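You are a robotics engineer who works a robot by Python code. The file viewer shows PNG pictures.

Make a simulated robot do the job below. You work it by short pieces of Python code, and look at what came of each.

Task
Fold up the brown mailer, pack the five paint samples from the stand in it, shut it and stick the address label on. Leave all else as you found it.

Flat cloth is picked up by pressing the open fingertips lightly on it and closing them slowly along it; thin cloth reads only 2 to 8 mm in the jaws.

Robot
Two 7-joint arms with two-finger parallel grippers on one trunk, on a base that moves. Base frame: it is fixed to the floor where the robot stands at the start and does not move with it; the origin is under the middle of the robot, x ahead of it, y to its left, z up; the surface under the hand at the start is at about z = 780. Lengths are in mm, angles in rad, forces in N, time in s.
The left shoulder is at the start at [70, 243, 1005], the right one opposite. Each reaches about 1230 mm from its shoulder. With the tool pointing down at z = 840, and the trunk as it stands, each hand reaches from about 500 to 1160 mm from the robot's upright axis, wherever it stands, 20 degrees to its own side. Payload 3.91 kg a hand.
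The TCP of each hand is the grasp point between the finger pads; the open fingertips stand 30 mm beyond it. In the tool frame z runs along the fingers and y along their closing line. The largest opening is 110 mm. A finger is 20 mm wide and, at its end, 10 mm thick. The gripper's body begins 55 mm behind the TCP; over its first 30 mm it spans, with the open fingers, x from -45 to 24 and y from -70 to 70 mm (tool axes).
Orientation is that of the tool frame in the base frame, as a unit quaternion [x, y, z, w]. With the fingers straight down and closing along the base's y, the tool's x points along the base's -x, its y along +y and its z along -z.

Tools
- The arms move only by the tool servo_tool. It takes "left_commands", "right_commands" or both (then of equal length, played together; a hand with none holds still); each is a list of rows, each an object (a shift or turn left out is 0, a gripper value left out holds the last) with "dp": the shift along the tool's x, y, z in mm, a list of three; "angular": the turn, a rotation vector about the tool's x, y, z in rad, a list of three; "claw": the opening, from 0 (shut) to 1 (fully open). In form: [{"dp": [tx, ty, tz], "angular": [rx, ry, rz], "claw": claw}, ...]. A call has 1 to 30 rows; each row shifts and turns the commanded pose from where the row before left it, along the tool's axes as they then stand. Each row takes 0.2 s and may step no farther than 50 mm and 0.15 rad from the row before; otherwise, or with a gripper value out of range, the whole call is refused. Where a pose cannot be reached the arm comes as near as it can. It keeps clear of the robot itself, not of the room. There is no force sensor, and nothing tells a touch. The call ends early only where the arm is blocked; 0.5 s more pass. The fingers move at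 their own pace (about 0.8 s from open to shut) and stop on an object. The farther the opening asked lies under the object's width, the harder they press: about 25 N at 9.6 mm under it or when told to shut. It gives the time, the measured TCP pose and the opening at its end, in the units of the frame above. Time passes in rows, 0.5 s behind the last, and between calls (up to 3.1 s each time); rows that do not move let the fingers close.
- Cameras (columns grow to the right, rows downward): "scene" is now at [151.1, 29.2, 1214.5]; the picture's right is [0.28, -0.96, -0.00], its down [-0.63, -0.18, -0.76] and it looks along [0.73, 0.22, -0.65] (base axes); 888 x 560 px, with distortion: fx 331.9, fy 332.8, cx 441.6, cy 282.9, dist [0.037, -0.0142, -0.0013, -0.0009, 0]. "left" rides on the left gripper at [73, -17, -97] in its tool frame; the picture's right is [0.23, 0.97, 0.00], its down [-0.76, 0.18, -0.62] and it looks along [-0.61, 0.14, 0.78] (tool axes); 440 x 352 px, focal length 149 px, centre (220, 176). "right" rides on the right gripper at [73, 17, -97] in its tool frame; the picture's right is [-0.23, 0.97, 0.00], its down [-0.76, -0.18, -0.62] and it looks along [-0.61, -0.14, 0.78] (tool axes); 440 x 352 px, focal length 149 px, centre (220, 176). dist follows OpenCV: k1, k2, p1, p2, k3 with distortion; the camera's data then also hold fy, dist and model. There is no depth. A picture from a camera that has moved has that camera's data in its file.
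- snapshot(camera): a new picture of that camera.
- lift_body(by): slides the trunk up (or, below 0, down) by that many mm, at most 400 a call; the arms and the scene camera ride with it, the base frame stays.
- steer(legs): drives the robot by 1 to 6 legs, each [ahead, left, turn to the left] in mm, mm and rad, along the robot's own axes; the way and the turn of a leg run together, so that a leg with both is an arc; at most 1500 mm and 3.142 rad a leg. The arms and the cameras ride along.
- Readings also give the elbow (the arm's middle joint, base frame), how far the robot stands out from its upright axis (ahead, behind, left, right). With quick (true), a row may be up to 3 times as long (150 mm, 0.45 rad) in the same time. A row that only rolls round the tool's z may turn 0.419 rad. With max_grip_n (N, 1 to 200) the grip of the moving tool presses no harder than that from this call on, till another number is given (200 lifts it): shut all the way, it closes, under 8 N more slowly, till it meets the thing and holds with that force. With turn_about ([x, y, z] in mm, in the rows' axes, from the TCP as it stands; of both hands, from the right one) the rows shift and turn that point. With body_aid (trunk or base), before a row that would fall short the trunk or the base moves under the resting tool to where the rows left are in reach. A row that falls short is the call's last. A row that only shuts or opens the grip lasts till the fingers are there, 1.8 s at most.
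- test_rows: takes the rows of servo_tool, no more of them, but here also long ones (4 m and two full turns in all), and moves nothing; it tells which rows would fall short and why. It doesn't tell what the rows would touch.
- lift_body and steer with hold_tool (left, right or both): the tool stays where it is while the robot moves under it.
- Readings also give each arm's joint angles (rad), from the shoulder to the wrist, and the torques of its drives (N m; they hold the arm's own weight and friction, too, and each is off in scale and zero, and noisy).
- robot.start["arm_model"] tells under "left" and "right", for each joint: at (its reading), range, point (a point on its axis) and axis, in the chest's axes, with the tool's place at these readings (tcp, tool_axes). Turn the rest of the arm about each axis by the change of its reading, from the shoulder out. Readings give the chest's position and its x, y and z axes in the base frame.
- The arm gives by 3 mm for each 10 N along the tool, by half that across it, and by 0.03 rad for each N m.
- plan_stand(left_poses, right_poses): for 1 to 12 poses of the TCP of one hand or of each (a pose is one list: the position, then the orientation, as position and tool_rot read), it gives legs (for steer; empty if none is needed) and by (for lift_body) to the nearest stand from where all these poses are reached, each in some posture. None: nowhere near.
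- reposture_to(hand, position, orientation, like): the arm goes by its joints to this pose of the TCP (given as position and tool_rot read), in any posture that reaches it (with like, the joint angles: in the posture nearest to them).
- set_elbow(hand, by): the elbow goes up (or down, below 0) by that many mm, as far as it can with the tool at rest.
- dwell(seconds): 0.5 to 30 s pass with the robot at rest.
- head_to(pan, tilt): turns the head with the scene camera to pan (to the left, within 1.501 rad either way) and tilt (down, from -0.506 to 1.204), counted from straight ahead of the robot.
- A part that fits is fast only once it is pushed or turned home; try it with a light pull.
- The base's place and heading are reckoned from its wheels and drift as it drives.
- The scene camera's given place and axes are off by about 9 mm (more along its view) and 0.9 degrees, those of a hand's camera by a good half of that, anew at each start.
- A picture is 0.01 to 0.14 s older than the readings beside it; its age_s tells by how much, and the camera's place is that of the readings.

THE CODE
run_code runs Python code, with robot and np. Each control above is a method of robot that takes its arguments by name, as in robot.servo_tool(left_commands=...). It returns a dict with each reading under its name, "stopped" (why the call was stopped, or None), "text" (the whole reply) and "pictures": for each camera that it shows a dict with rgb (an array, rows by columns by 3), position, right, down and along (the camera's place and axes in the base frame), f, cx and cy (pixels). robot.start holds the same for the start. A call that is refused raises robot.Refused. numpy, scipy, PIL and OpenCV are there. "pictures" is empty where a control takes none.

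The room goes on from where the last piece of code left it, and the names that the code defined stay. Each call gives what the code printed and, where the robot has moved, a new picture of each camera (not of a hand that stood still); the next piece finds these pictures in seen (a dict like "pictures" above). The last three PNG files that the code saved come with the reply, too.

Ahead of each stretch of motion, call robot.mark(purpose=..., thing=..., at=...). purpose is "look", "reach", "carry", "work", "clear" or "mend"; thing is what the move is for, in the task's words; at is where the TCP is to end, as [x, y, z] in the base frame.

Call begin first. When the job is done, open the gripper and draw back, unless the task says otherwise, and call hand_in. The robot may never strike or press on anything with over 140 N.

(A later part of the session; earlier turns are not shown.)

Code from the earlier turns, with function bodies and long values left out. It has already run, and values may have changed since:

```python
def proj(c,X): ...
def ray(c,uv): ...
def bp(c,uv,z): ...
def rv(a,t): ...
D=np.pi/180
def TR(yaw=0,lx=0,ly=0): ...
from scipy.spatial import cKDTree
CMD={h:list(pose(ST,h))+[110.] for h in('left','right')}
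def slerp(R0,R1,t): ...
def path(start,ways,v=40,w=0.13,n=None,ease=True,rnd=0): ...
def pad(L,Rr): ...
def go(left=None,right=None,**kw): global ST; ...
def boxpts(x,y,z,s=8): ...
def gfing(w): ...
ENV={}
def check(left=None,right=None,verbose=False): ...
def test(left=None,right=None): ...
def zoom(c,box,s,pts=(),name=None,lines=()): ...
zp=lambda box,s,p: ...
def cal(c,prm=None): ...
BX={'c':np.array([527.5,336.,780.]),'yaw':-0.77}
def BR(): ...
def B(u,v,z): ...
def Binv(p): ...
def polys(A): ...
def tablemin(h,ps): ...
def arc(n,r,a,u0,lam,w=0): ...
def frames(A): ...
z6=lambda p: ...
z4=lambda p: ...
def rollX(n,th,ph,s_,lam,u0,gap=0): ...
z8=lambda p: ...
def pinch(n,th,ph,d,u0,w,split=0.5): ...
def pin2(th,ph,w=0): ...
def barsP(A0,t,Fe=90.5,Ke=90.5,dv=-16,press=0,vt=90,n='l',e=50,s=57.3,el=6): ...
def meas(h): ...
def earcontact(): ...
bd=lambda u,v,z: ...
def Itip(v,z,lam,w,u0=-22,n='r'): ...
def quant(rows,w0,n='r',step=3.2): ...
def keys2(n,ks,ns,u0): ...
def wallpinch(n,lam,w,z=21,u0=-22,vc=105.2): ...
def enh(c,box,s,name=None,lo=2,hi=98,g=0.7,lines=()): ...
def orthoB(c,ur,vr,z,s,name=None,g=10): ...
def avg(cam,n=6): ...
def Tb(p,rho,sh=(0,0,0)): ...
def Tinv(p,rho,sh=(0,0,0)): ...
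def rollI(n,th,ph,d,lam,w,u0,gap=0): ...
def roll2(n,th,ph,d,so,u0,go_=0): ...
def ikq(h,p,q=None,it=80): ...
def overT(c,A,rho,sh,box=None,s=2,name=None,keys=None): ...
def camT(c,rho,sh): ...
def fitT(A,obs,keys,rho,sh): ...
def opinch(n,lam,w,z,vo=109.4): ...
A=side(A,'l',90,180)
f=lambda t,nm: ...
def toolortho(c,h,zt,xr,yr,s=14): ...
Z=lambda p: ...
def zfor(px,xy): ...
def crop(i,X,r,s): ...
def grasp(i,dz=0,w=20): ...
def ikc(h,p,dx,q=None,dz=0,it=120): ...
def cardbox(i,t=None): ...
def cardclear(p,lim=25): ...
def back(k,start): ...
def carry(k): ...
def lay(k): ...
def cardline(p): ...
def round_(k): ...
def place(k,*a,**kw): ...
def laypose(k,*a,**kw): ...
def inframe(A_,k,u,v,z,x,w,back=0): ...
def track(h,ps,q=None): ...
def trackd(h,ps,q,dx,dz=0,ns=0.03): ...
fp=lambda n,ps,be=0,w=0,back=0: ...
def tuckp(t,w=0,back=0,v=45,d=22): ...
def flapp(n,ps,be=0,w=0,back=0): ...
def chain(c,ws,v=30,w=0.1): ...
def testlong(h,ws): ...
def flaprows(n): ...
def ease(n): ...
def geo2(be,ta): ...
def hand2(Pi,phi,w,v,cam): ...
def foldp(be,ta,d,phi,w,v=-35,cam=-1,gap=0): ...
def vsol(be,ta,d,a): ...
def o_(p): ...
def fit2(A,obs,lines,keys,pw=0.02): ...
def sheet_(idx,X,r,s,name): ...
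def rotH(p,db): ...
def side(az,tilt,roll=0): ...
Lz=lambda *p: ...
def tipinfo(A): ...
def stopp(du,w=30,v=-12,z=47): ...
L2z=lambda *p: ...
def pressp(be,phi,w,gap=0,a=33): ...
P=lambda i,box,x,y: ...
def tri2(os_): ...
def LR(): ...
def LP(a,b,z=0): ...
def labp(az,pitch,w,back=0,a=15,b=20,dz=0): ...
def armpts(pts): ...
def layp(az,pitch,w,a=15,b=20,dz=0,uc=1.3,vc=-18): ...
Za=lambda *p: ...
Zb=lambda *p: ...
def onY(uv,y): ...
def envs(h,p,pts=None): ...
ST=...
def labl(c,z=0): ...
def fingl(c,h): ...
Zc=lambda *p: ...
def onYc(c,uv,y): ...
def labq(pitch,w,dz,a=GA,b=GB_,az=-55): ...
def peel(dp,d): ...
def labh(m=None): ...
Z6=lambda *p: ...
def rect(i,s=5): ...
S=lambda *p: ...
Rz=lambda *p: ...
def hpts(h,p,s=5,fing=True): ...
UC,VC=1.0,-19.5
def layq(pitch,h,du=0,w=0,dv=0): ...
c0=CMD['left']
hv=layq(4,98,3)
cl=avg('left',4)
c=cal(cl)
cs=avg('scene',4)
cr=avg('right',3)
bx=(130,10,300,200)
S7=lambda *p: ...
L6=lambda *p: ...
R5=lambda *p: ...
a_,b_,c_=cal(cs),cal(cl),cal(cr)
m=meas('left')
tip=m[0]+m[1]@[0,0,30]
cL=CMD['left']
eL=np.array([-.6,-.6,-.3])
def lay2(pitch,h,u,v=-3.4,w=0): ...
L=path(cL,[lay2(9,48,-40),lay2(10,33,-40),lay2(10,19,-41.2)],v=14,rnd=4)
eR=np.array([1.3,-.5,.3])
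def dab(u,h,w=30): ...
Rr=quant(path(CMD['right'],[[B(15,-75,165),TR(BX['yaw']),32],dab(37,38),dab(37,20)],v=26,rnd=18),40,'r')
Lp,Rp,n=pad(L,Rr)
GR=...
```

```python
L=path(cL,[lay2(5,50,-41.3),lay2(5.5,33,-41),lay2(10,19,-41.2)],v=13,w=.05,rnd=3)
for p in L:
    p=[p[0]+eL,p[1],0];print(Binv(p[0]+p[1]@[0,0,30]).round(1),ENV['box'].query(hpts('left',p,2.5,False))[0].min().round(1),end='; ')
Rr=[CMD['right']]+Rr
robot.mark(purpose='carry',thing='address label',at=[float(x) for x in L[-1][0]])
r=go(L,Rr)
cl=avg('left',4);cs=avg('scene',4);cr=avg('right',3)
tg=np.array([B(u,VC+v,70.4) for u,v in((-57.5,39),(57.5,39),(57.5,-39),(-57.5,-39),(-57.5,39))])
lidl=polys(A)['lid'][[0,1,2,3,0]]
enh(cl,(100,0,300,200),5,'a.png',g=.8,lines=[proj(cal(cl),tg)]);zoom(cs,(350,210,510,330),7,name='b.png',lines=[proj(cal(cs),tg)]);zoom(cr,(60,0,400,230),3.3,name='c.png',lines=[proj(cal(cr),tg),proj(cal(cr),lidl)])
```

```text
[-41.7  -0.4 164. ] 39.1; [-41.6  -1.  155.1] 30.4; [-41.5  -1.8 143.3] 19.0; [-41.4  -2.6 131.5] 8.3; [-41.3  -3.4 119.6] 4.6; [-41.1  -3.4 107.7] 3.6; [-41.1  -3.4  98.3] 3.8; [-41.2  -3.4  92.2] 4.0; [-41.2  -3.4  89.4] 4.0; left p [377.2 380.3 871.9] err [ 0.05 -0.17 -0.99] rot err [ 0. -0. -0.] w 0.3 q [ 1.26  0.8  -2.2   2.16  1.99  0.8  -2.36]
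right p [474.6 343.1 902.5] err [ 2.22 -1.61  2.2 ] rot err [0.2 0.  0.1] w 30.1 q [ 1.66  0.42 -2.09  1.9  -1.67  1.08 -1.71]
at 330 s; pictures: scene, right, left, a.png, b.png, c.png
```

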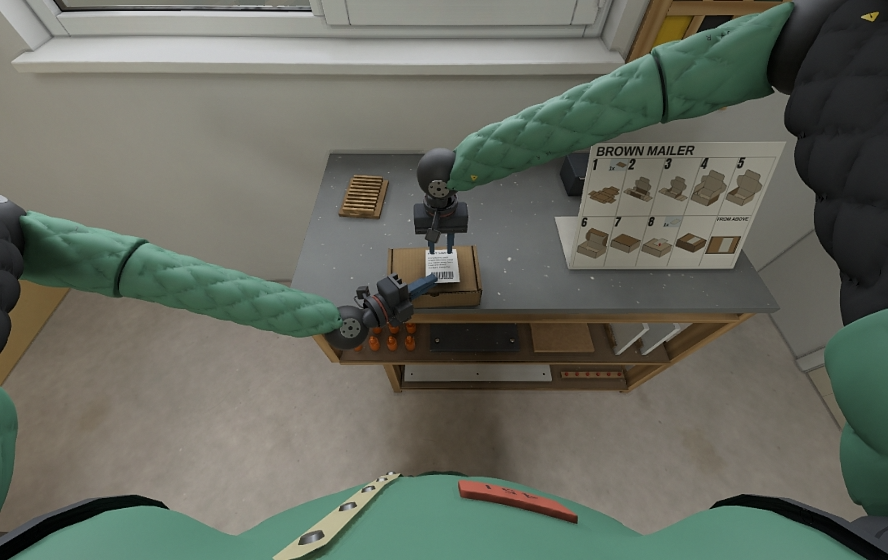

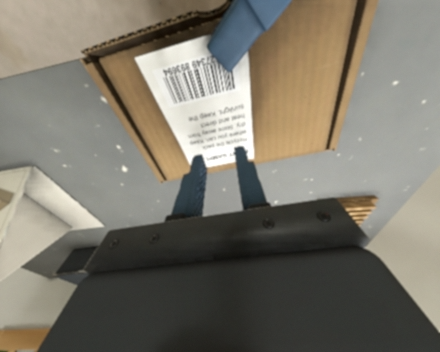

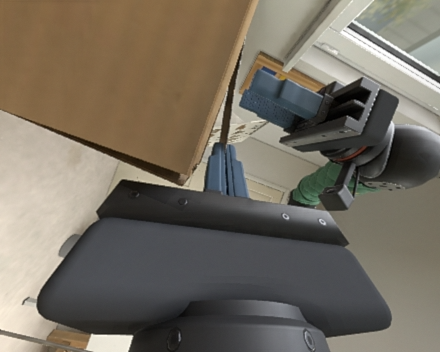

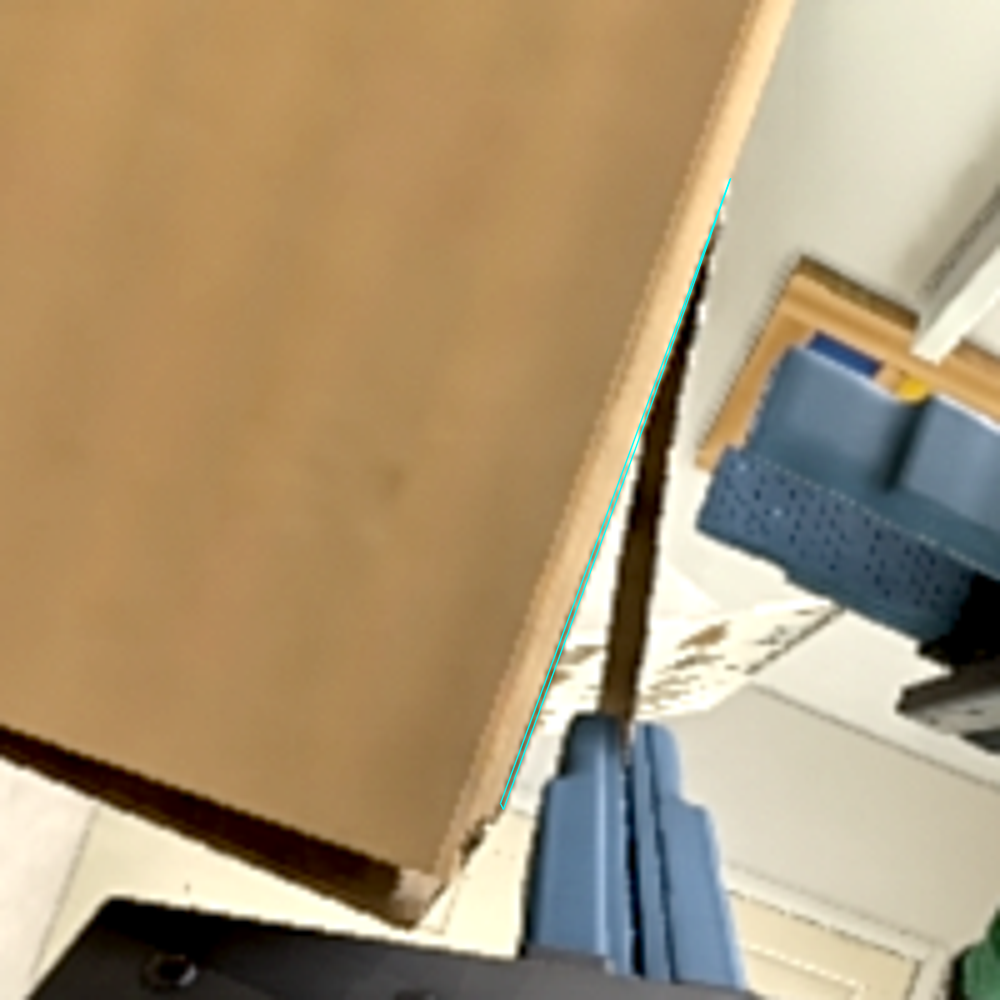

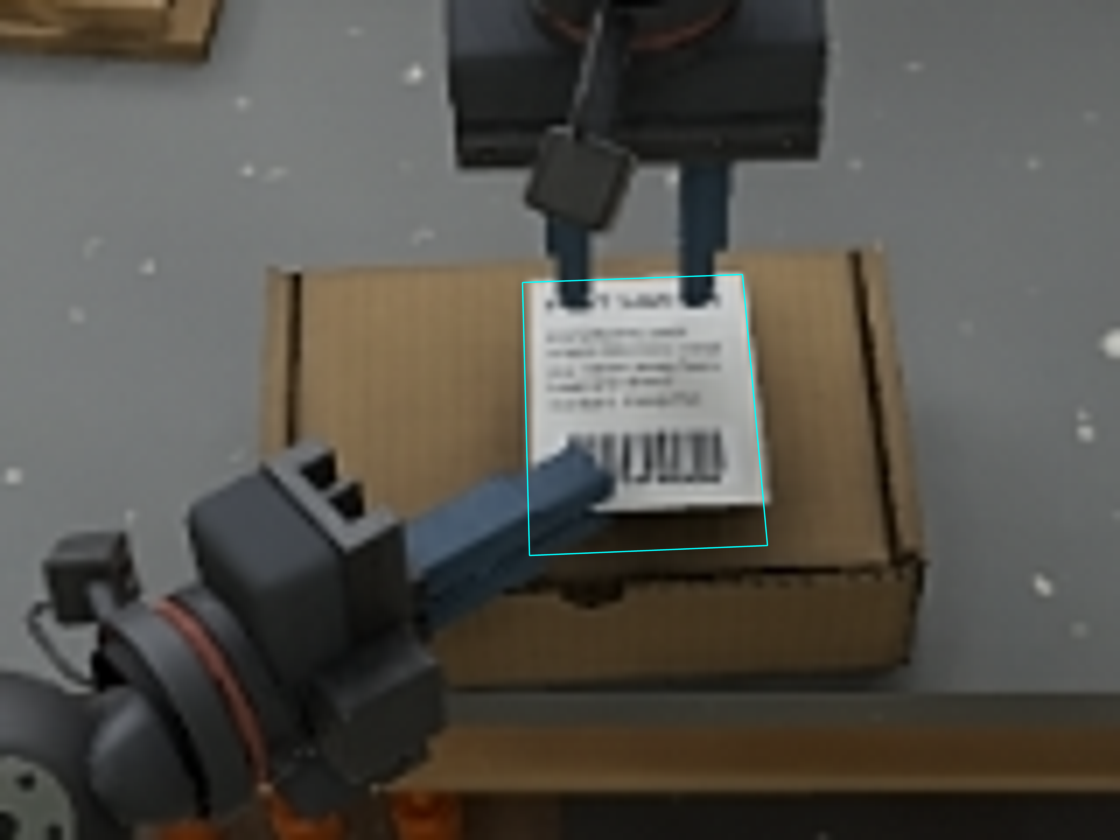

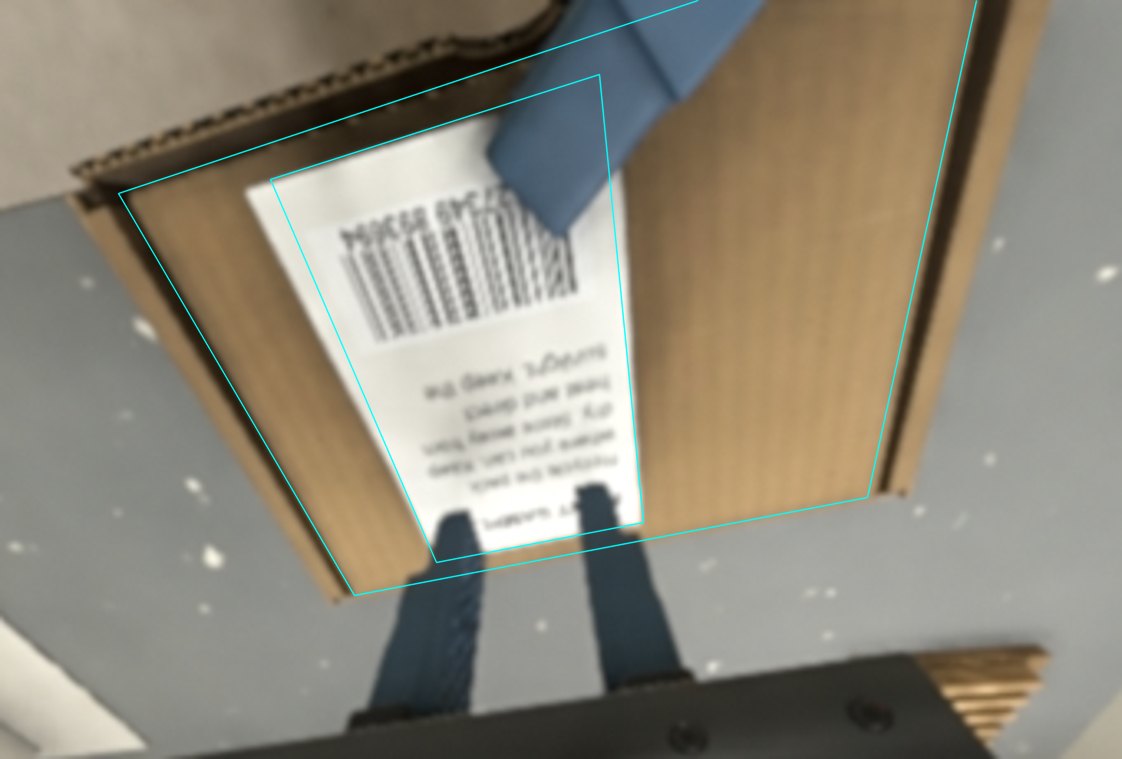

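```python
eR=np.array([1.8,-1.2,1.3])
cR=CMD['right'];cL=CMD['left']
Rr=[dab(37,h) for h in(13,5,-1,-4,-4.5)]
robot.mark(purpose='work',thing='address label',at=[float(x) for x in Rr[-1][0]])
t0=np.array(ST['right_joint torques'])
r=go(None,Rr+[Rr[-1]]*2)
print('tip z',Binv(meas('right')[0])[2]-30,np.array(ST['right_joint torques'])-t0)
cl=avg('left',3);cs=avg('scene',3);cr=avg('right',2)
enh(cl,(100,0,300,200),5,'a.png',g=.8,lines=[proj(cal(cl),tg)]);zoom(cs,(350,210,510,330),7,name='b.png',lines=[proj(cal(cs),tg)]);zoom(cr,(60,0,400,230),3.3,name='c.png',lines=[proj(cal(cr),tg),proj(cal(cr),lidl)])
```

```text
left p [377.5 380.4 871.6] err [ 0.35 -0.07 -1.29] rot err [0.1 0.1 0.1] w 0.3 q [ 1.26  0.8  -2.2   2.15  1.99  0.8  -2.36]
right p [473.4 343.7 879.7] err [ 1.52 -1.71  4.9 ] rot err [ 0.1 -0.2  0.1] w 30.1 q [ 1.64  0.41 -2.12  1.88 -1.69  1.06 -1.7 ]
tip z 69.5 [-10.84  -2.27  -5.08  -2.76  -0.24  -0.34  -0.38]
at 332 s; pictures: scene, right, a.png, b.png, c.png
```

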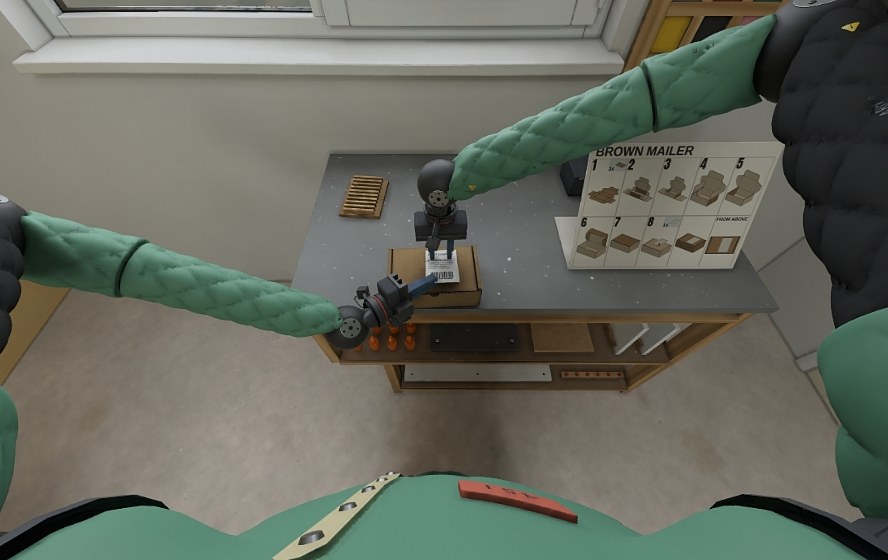

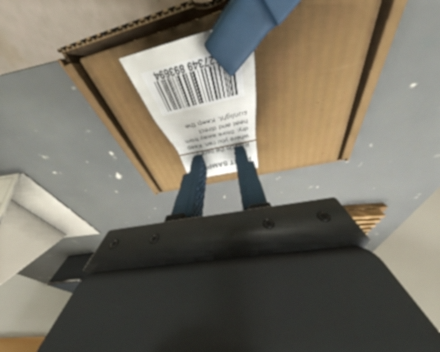

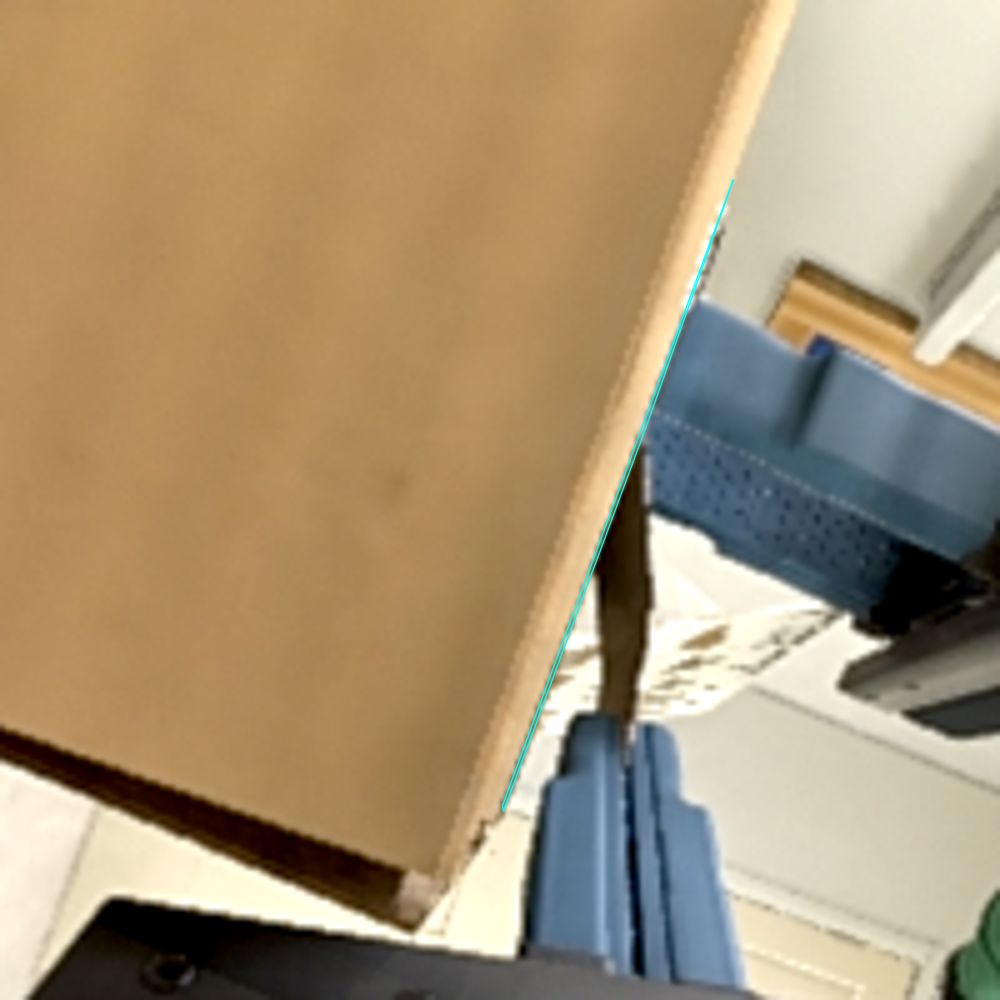

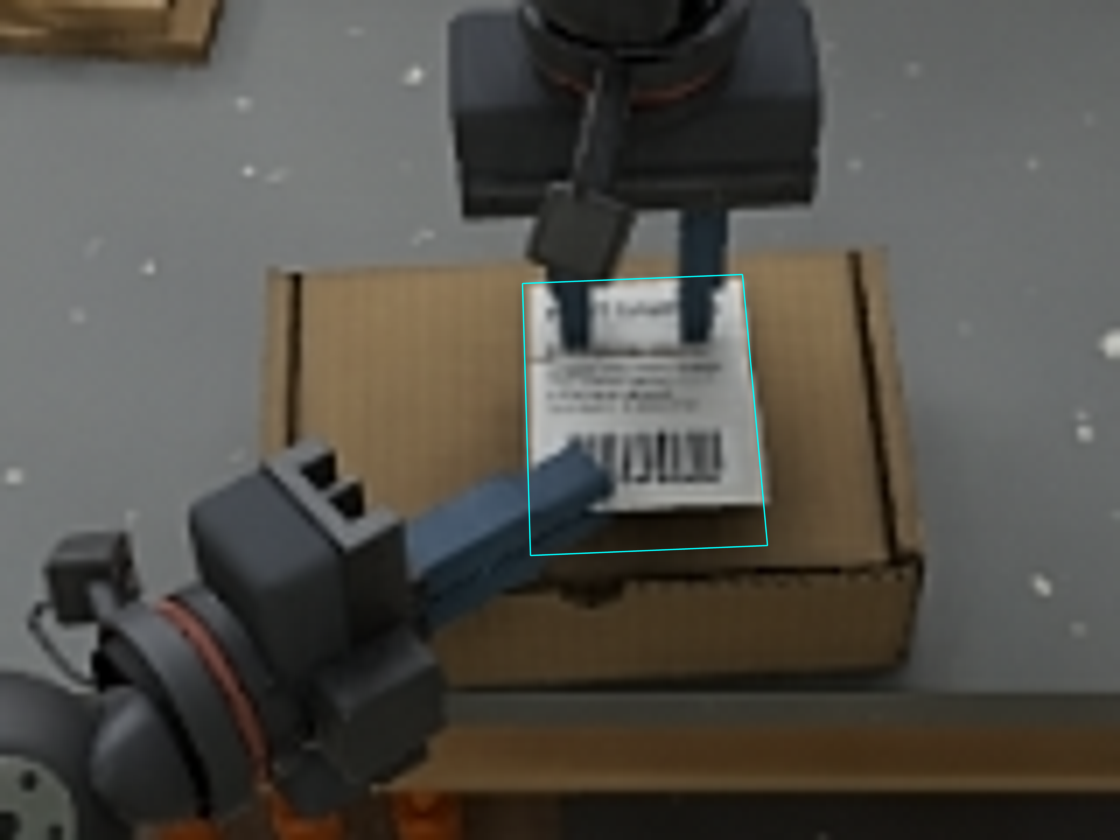

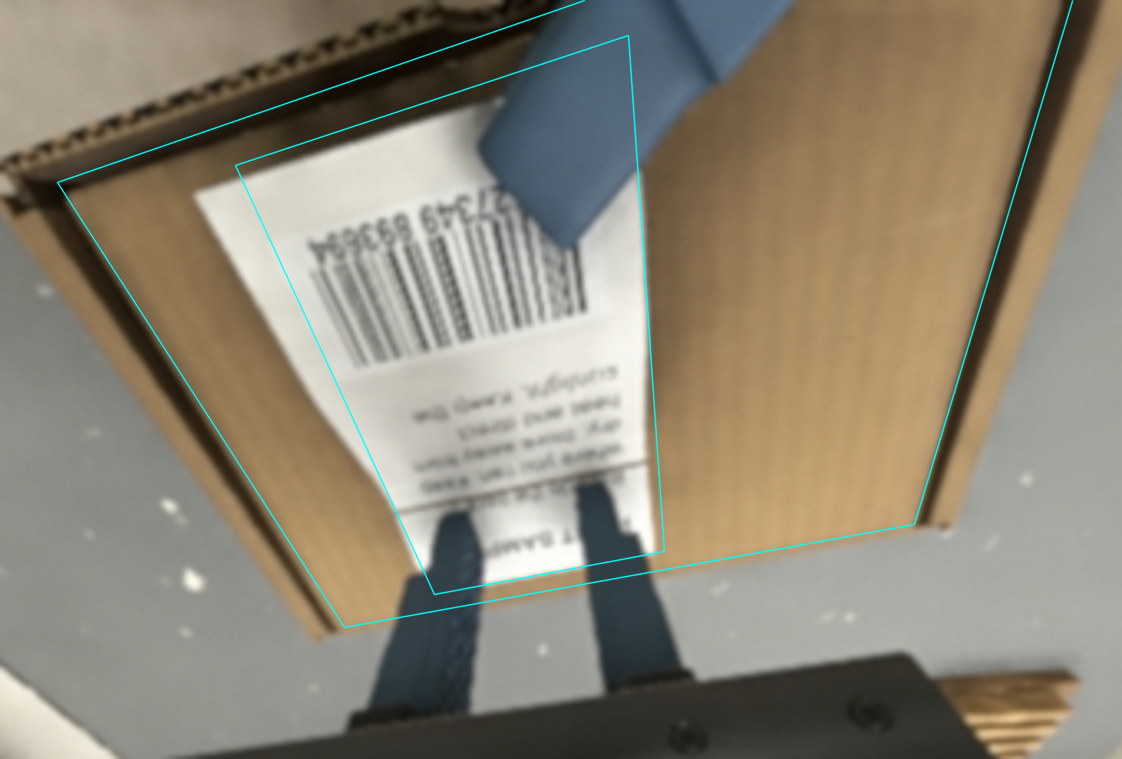

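```python
cL=CMD['left'];up=cL[1][:,1]*np.sign(cL[1][2,1]);bk=-cL[1][:,2]
o1=[cL[0]+up*3.5,cL[1],8]
L=[o1,o1]+path(o1,[[o1[0]+bk*62+[0,0,-3],cL[1],8]],n=5)
for p in L:
    q=[p[0]+[.3,0,-1.2],p[1],8];print(ENV['box'].query(gfing(8)@q[1].T+q[0])[0].min().round(1),end=' ')
robot.mark(purpose='clear',thing='address label',at=[float(x) for x in L[-1][0]])
r=go(L,None)
cl=avg('left',3);cs=avg('scene',3);cr=avg('right',2)
enh(cl,(100,0,300,200),5,'a.png',g=.8,lines=[proj(cal(cl),tg)]);zoom(cs,(350,210,510,330),7,name='b.png',lines=[proj(cal(cs),tg)]);zoom(cr,(60,0,400,230),3.3,name='c.png',lines=[proj(cal(cr),tg),proj(cal(cr),lidl)])
```

```text
2.1 2.1 2.8 3.2 5.4 9.2 9.7 left p [341.6 429.7 881. ] err [1.47 0.3  1.49] rot err [-0.   0.1  0.1] w 8.4 q [ 1.2   0.94 -2.17  2.22  1.88  0.74 -2.35]
right p [473.5 343.7 879.7] err [ 1.62 -1.71  4.9 ] rot err [ 0.1 -0.2  0.1] w 30.1 q [ 1.64  0.41 -2.12  1.88 -1.69  1.05 -1.7 ]
at 334 s; pictures: scene, left, a.png, b.png, c.png
```

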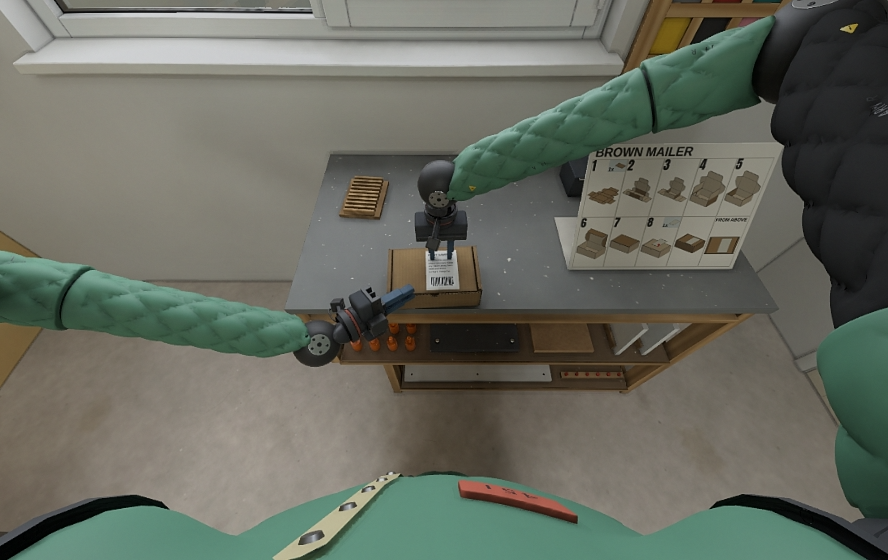

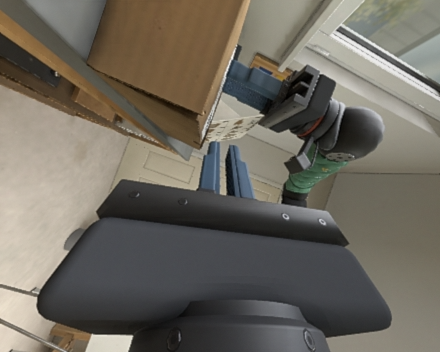

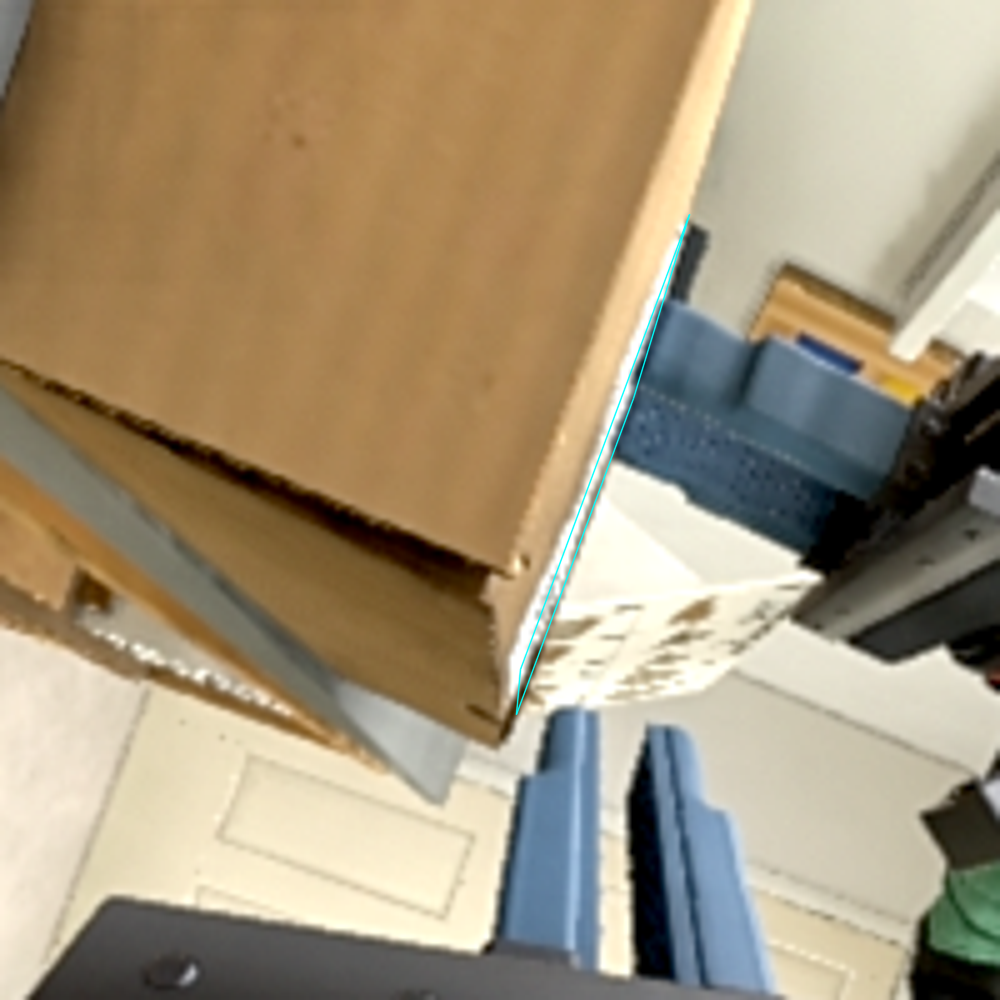

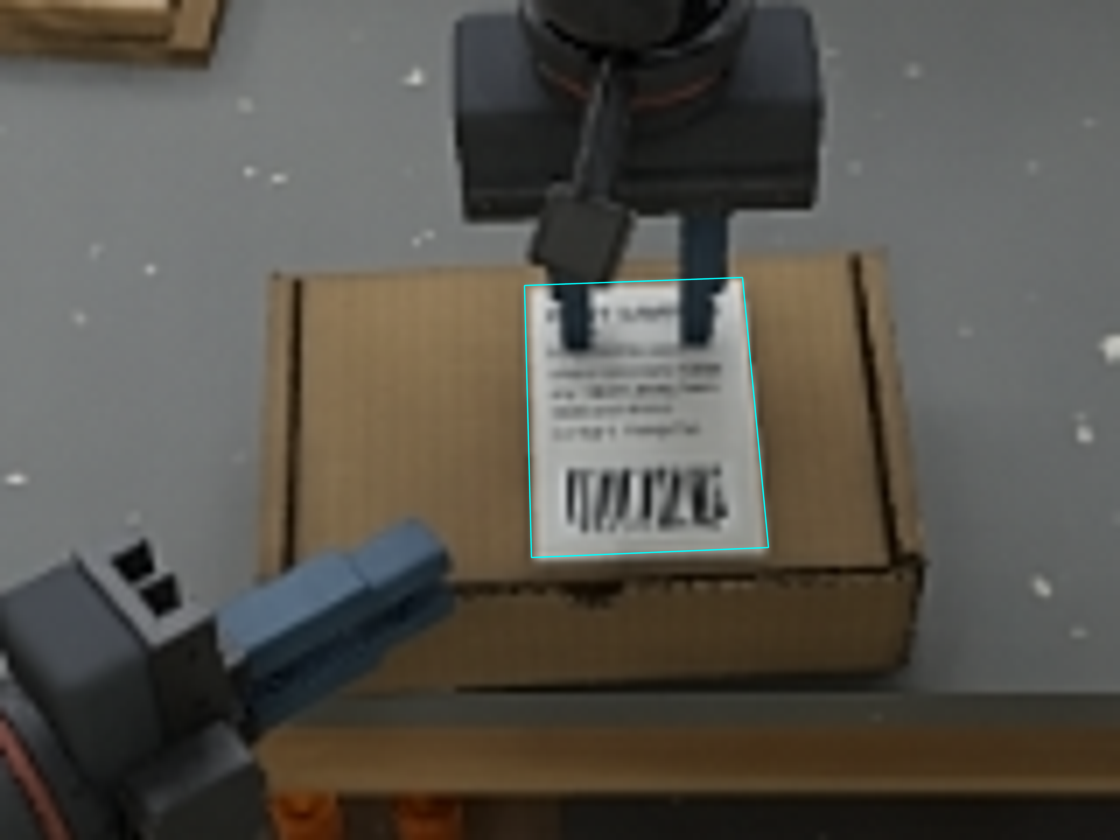

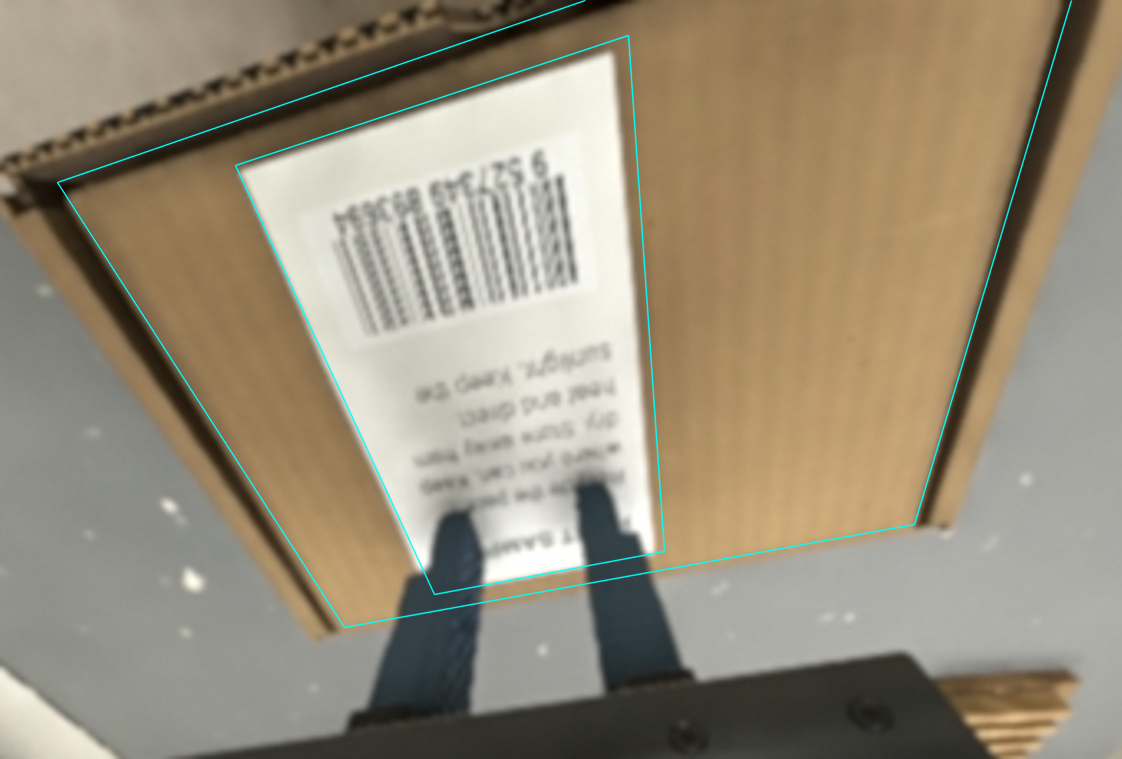

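```python
Rr=[];u0=37
for u,h in((11,-5.6),(-12,-6.3),(-42,-7.2)):
    Rr+=[dab(u0,5),dab((u0+u)/2,8),dab(u,5),dab(u,-2),dab(u,h),dab(u,h),dab(u,h),dab(u,h)];u0=u
mL=meas('left');GL=hpts('left',mL)
print(min(cKDTree(GL).query(hpts('right',p))[0].min() for p in Rr).round(),len(Rr))
robot.mark(purpose='work',thing='address label',at=[float(x) for x in Rr[-1][0]])
r=go(None,Rr)
print('tip z',Binv(meas('right')[0])[2]-30,np.array(ST['right_joint torques'])-t0)
cl=avg('left',3);cs=avg('scene',3);cr=avg('right',2)
enh(cl,(100,0,300,200),5,'a.png',g=.8,lines=[proj(cal(cl),tg)]);zoom(cs,(350,210,510,330),7,name='b.png',lines=[proj(cal(cs),tg)]);zoom(cr,(60,0,400,230),3.3,name='c.png',lines=[proj(cal(cr),tg),proj(cal(cr),lidl)])
```

```text
36.0 24
left p [341.8 429.6 879.1] err [ 1.67  0.2  -0.41] rot err [-0.   0.1  0.1] w 8.4 q [ 1.2   0.94 -2.17  2.22  1.88  0.74 -2.35]
right p [394.2 342.1 877.3] err [1.21 0.8  5.2 ] rot err [ 0.1 -0.3  0.1] w 30.5 q [ 1.63  0.42 -2.14  2.05 -1.8   1.06 -1.53]
tip z 67.09999999999991 [-12.23  -0.54  -7.44   0.07  -0.24   0.02  -0.24]
at 339 s; pictures: scene, right, a.png, b.png, c.png
```

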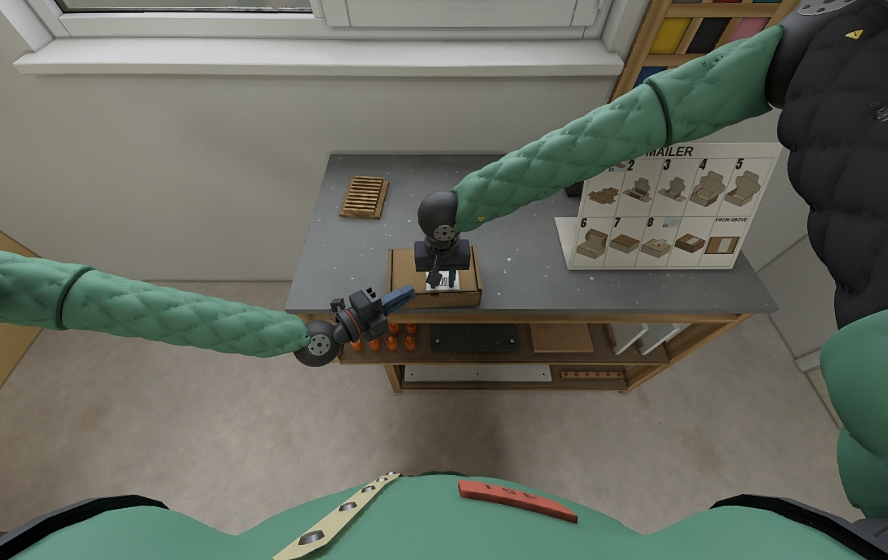

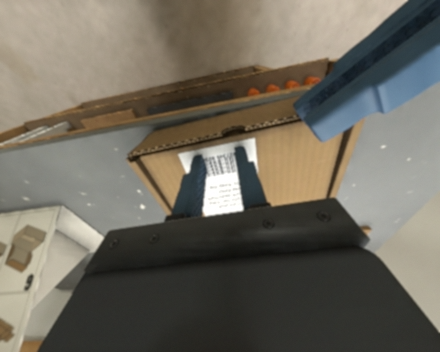

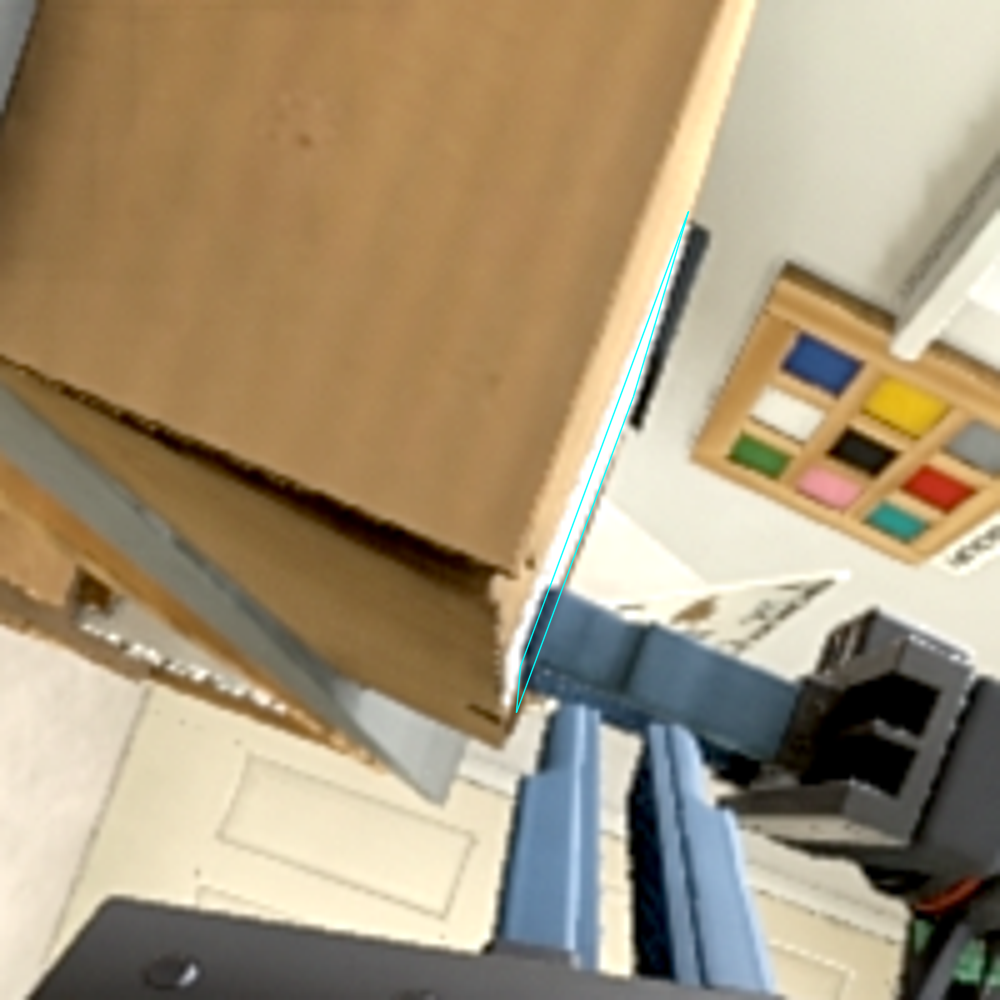

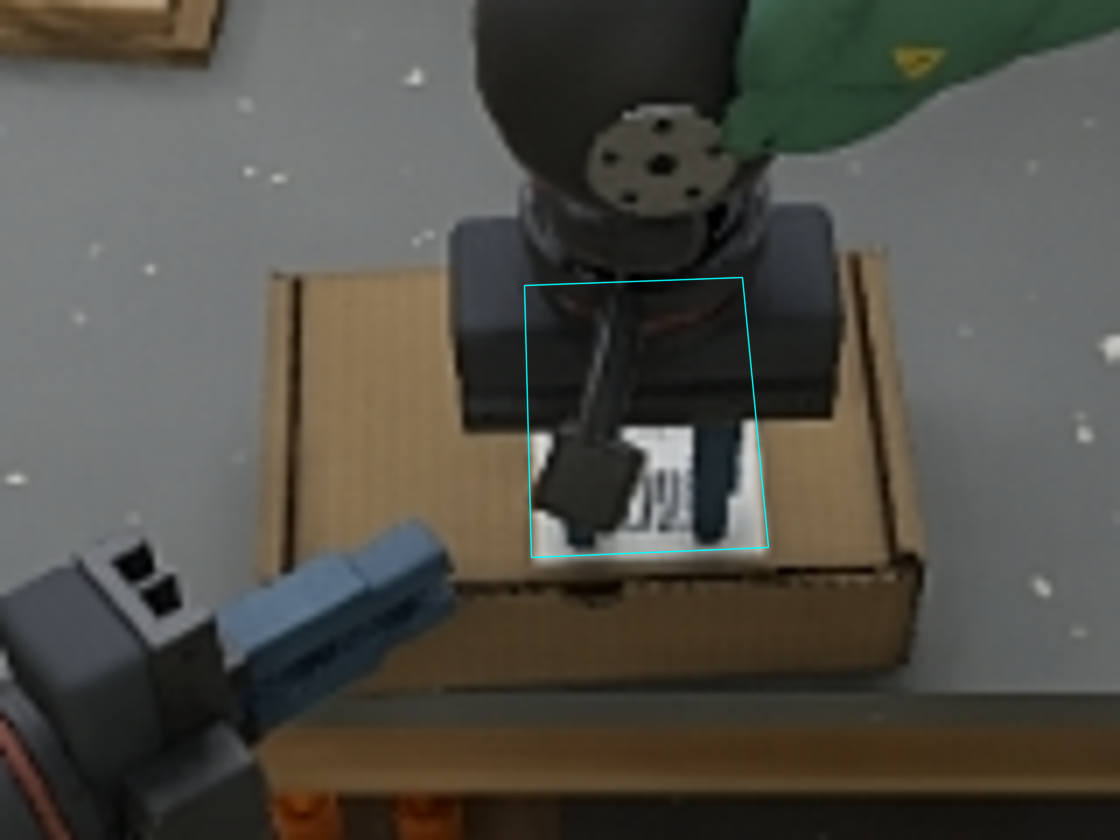

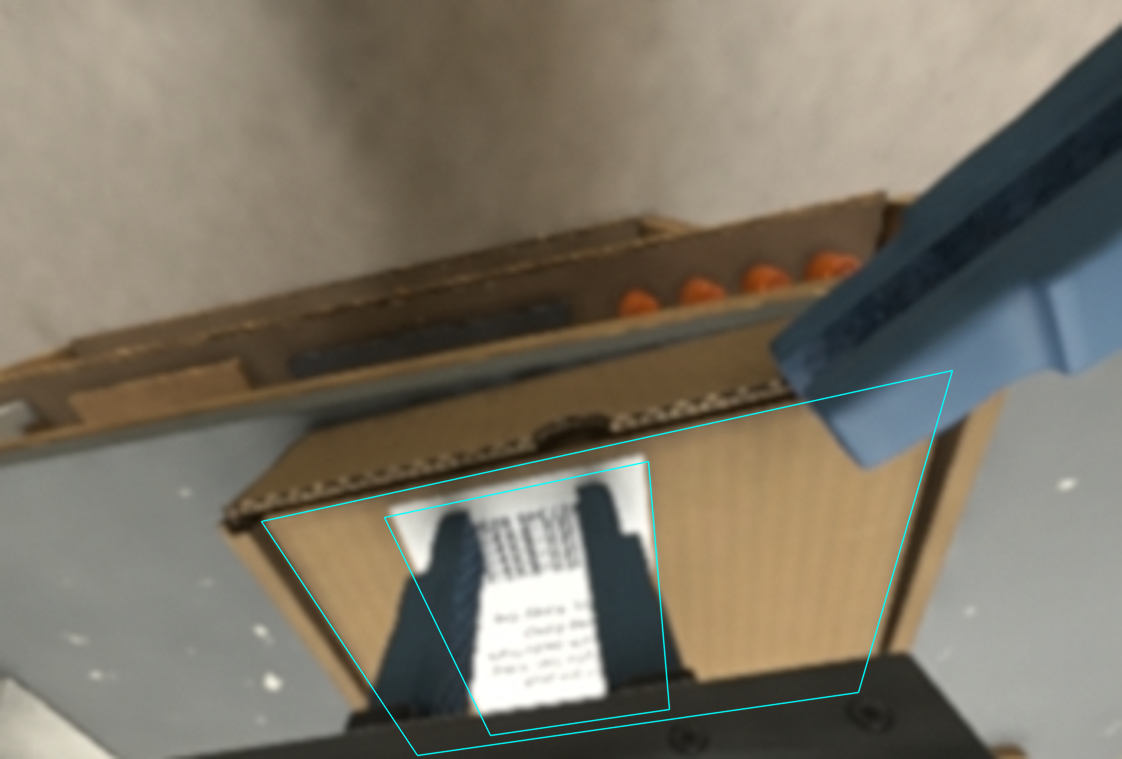

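```python
cL=CMD['left'];cR=CMD['right']
lend=[cL[0]+[-25,190,90],cL[1],90]
L=quant(path(cL,[[cL[0]+[-22,45,12],cL[1],25],lend],v=36,rnd=15),8,'l')
def fp(u,z,w=48,v=-4): return [B(u,v,z+30)-eR*[1,1,.5],TR(BX['yaw']),w]
Rr=[dab(-42,5),dab(-50,13)]+path(dab(-50,13),[fp(-90,82,48,-10),fp(-91,48)],v=20,rnd=8,ease=False)
Rr=quant(Rr,30,'r');Rr=[[p[0],p[1],p[2]] for p in Rr]
Rr+=path(Rr[-1],[fp(-80.2+32,48,Rr[-1][2])],v=11)
Lp,Rp,n=pad(L,Rr)
for i in range(n):
    GR=hpts('right',Rp[i]);print(i,(Binv(Rp[i][0])-[0,0,30]).round(),round(Rp[i][2]),ENV['box'].query(gfing(Rp[i][2])@Rp[i][1].T+Rp[i][0])[0].min().round(1),cKDTree(GR).query(hpts('left',Lp[i]))[0].min().round(),envs('left',Lp[i]))
print(tablemin('left',L),tablemin('right',Rr));check(L,Rr);test(L,Rr)
```

```text
0 [-44. -18.  74.] 30 3.7 48.0 {'box': 9}
1 [-52. -16.  82.] 34 11.7 55.0 {'box': 16}
2 [-70. -12.  82.] 42 11.4 60.0 {'box': 24}
3 [-88.  -9.  81.] 47 12.6 77.0 {'box': 40}
4 [-92.  -6.  66.] 47 12.0 101.0 {}
5 [-93.  -3.  47.] 47 12.5 124.0 {}
6 [-89.  -3.  47.] 47 9.0 150.0 {}
7 [-82.  -3.  47.] 47 1.3 170.0 {}
8 [-71.  -3.  47.] 47 0.8 179.0 {}
9 [-61.  -3.  47.] 47 0.7 180.0 {}
10 [-54.  -3.  47.] 47 0.5 181.0 {}
11 [-50.  -3.  47.] 47 0.4 182.0 {}
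59.0 47.6
12 rows {'left ikerr': (-0.0, 11), 'left margin': (0.2, 7), 'left zmin': (813.26, 0), 'left body zmin': (813.26, 0), 'left sheet': (428.4, 0), 'left stand': (307.88, 0), 'left disp': (617.62, 0), 'left wall': (557.69, 8), 'left box': (8.82, 0), 'left rib': (502.63, 0), 'left plate': (426.18, 0), 'right ikerr': (-0.0, 11), 'right margin': (0.4, 3), 'right zmin': (827.55, 5), 'right body zmin': (912.55, 5), 'right sheet': (225.76, 11), 'right stand': (257.33, 11), 'right disp': (435.88, 11), 'right wall': (452.3, 0), 'right box': (0.42, 11), 'right rib': (250.98, 11), 'right plate': (305.58, 0), 'hands': (45.9, 0)}
{'left': array([ 0.83,  1.47, -1.62,  2.31,  1.17,  0.41, -1.64]), 'right': array([ 1.36,  0.48, -1.88,  2.  , -1.92,  1.29, -1.59])}
every row is in reach
at 339 s; pictures: scene
```

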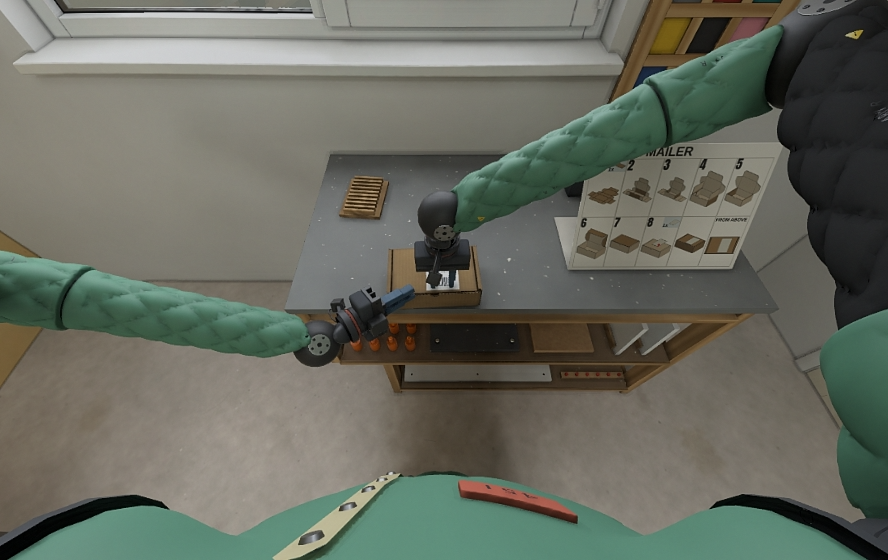

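```python
robot.mark(purpose='carry',thing='brown mailer (in from the table edge)',at=[float(x) for x in Rr[-1][0]])
r=go(L,Rr)
BX['c']=BX['c']+bd(31,0,0)
ENV['box']=cKDTree(boxpts((-70.2,68),(-110,110),(0,70.4),2.5)@BR().T+BX['c'])
cR=CMD['right']
rend=[np.array([335,200,975.]),cR[1],100]
Rr=path(cR,[[cR[0]+bd(-22,0,14),cR[1],47],[cR[0]+bd(-38,-45,75),cR[1],70],rend],v=36,rnd=10)
Rr=quant(Rr,47,'r')
print([envs('right',p) for p in Rr][:4])
if not r['stopped']:
    robot.mark(purpose='clear',thing='brown mailer',at=[float(x) for x in rend[0]])
    r=go(None,Rr)
cl=avg('left',4);cs=avg('scene',6);cr=avg('right',4)
zoom(cs,(370,215,500,320),8,name='a.png');zoom(cr,(220,80,440,230),5,name='b.png');zoom(cl,(100,20,300,200),5,name='c.png')
```

```text
left p [315.9 620.4 972.4] err [0.59 0.99 1.87] rot err [-0.2  0.2 -0.1] w 87.7 q [ 1.35  1.47 -2.16  2.33  1.24  0.45 -1.7 ]
right p [387.5 355.6 857.4] err [ 1.51 -0.85 -0.15] rot err [ 0.  -0.2  0.1] w 47.3 q [ 1.62  0.39 -2.15  2.03 -1.81  1.05 -1.5 ]
[{'box': 10}, {'box': 24}, {'box': 37}, {'box': 59}]
left p [316.  620.6 970.5] err [ 0.69  1.19 -0.03] rot err [-0.2  0.2 -0.1] w 87.7 q [ 1.35  1.46 -2.16  2.33  1.24  0.46 -1.69]
right p [335.6 197.6 976.1] err [ 0.56 -1.72  1.1 ] rot err [ 0.3 -0.1  0.2] w 98.9 q [ 1.82  0.76 -2.19  2.33 -1.76  1.12 -1.63]
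at 344 s; pictures: scene, right, left, a.png, b.png, c.png
```

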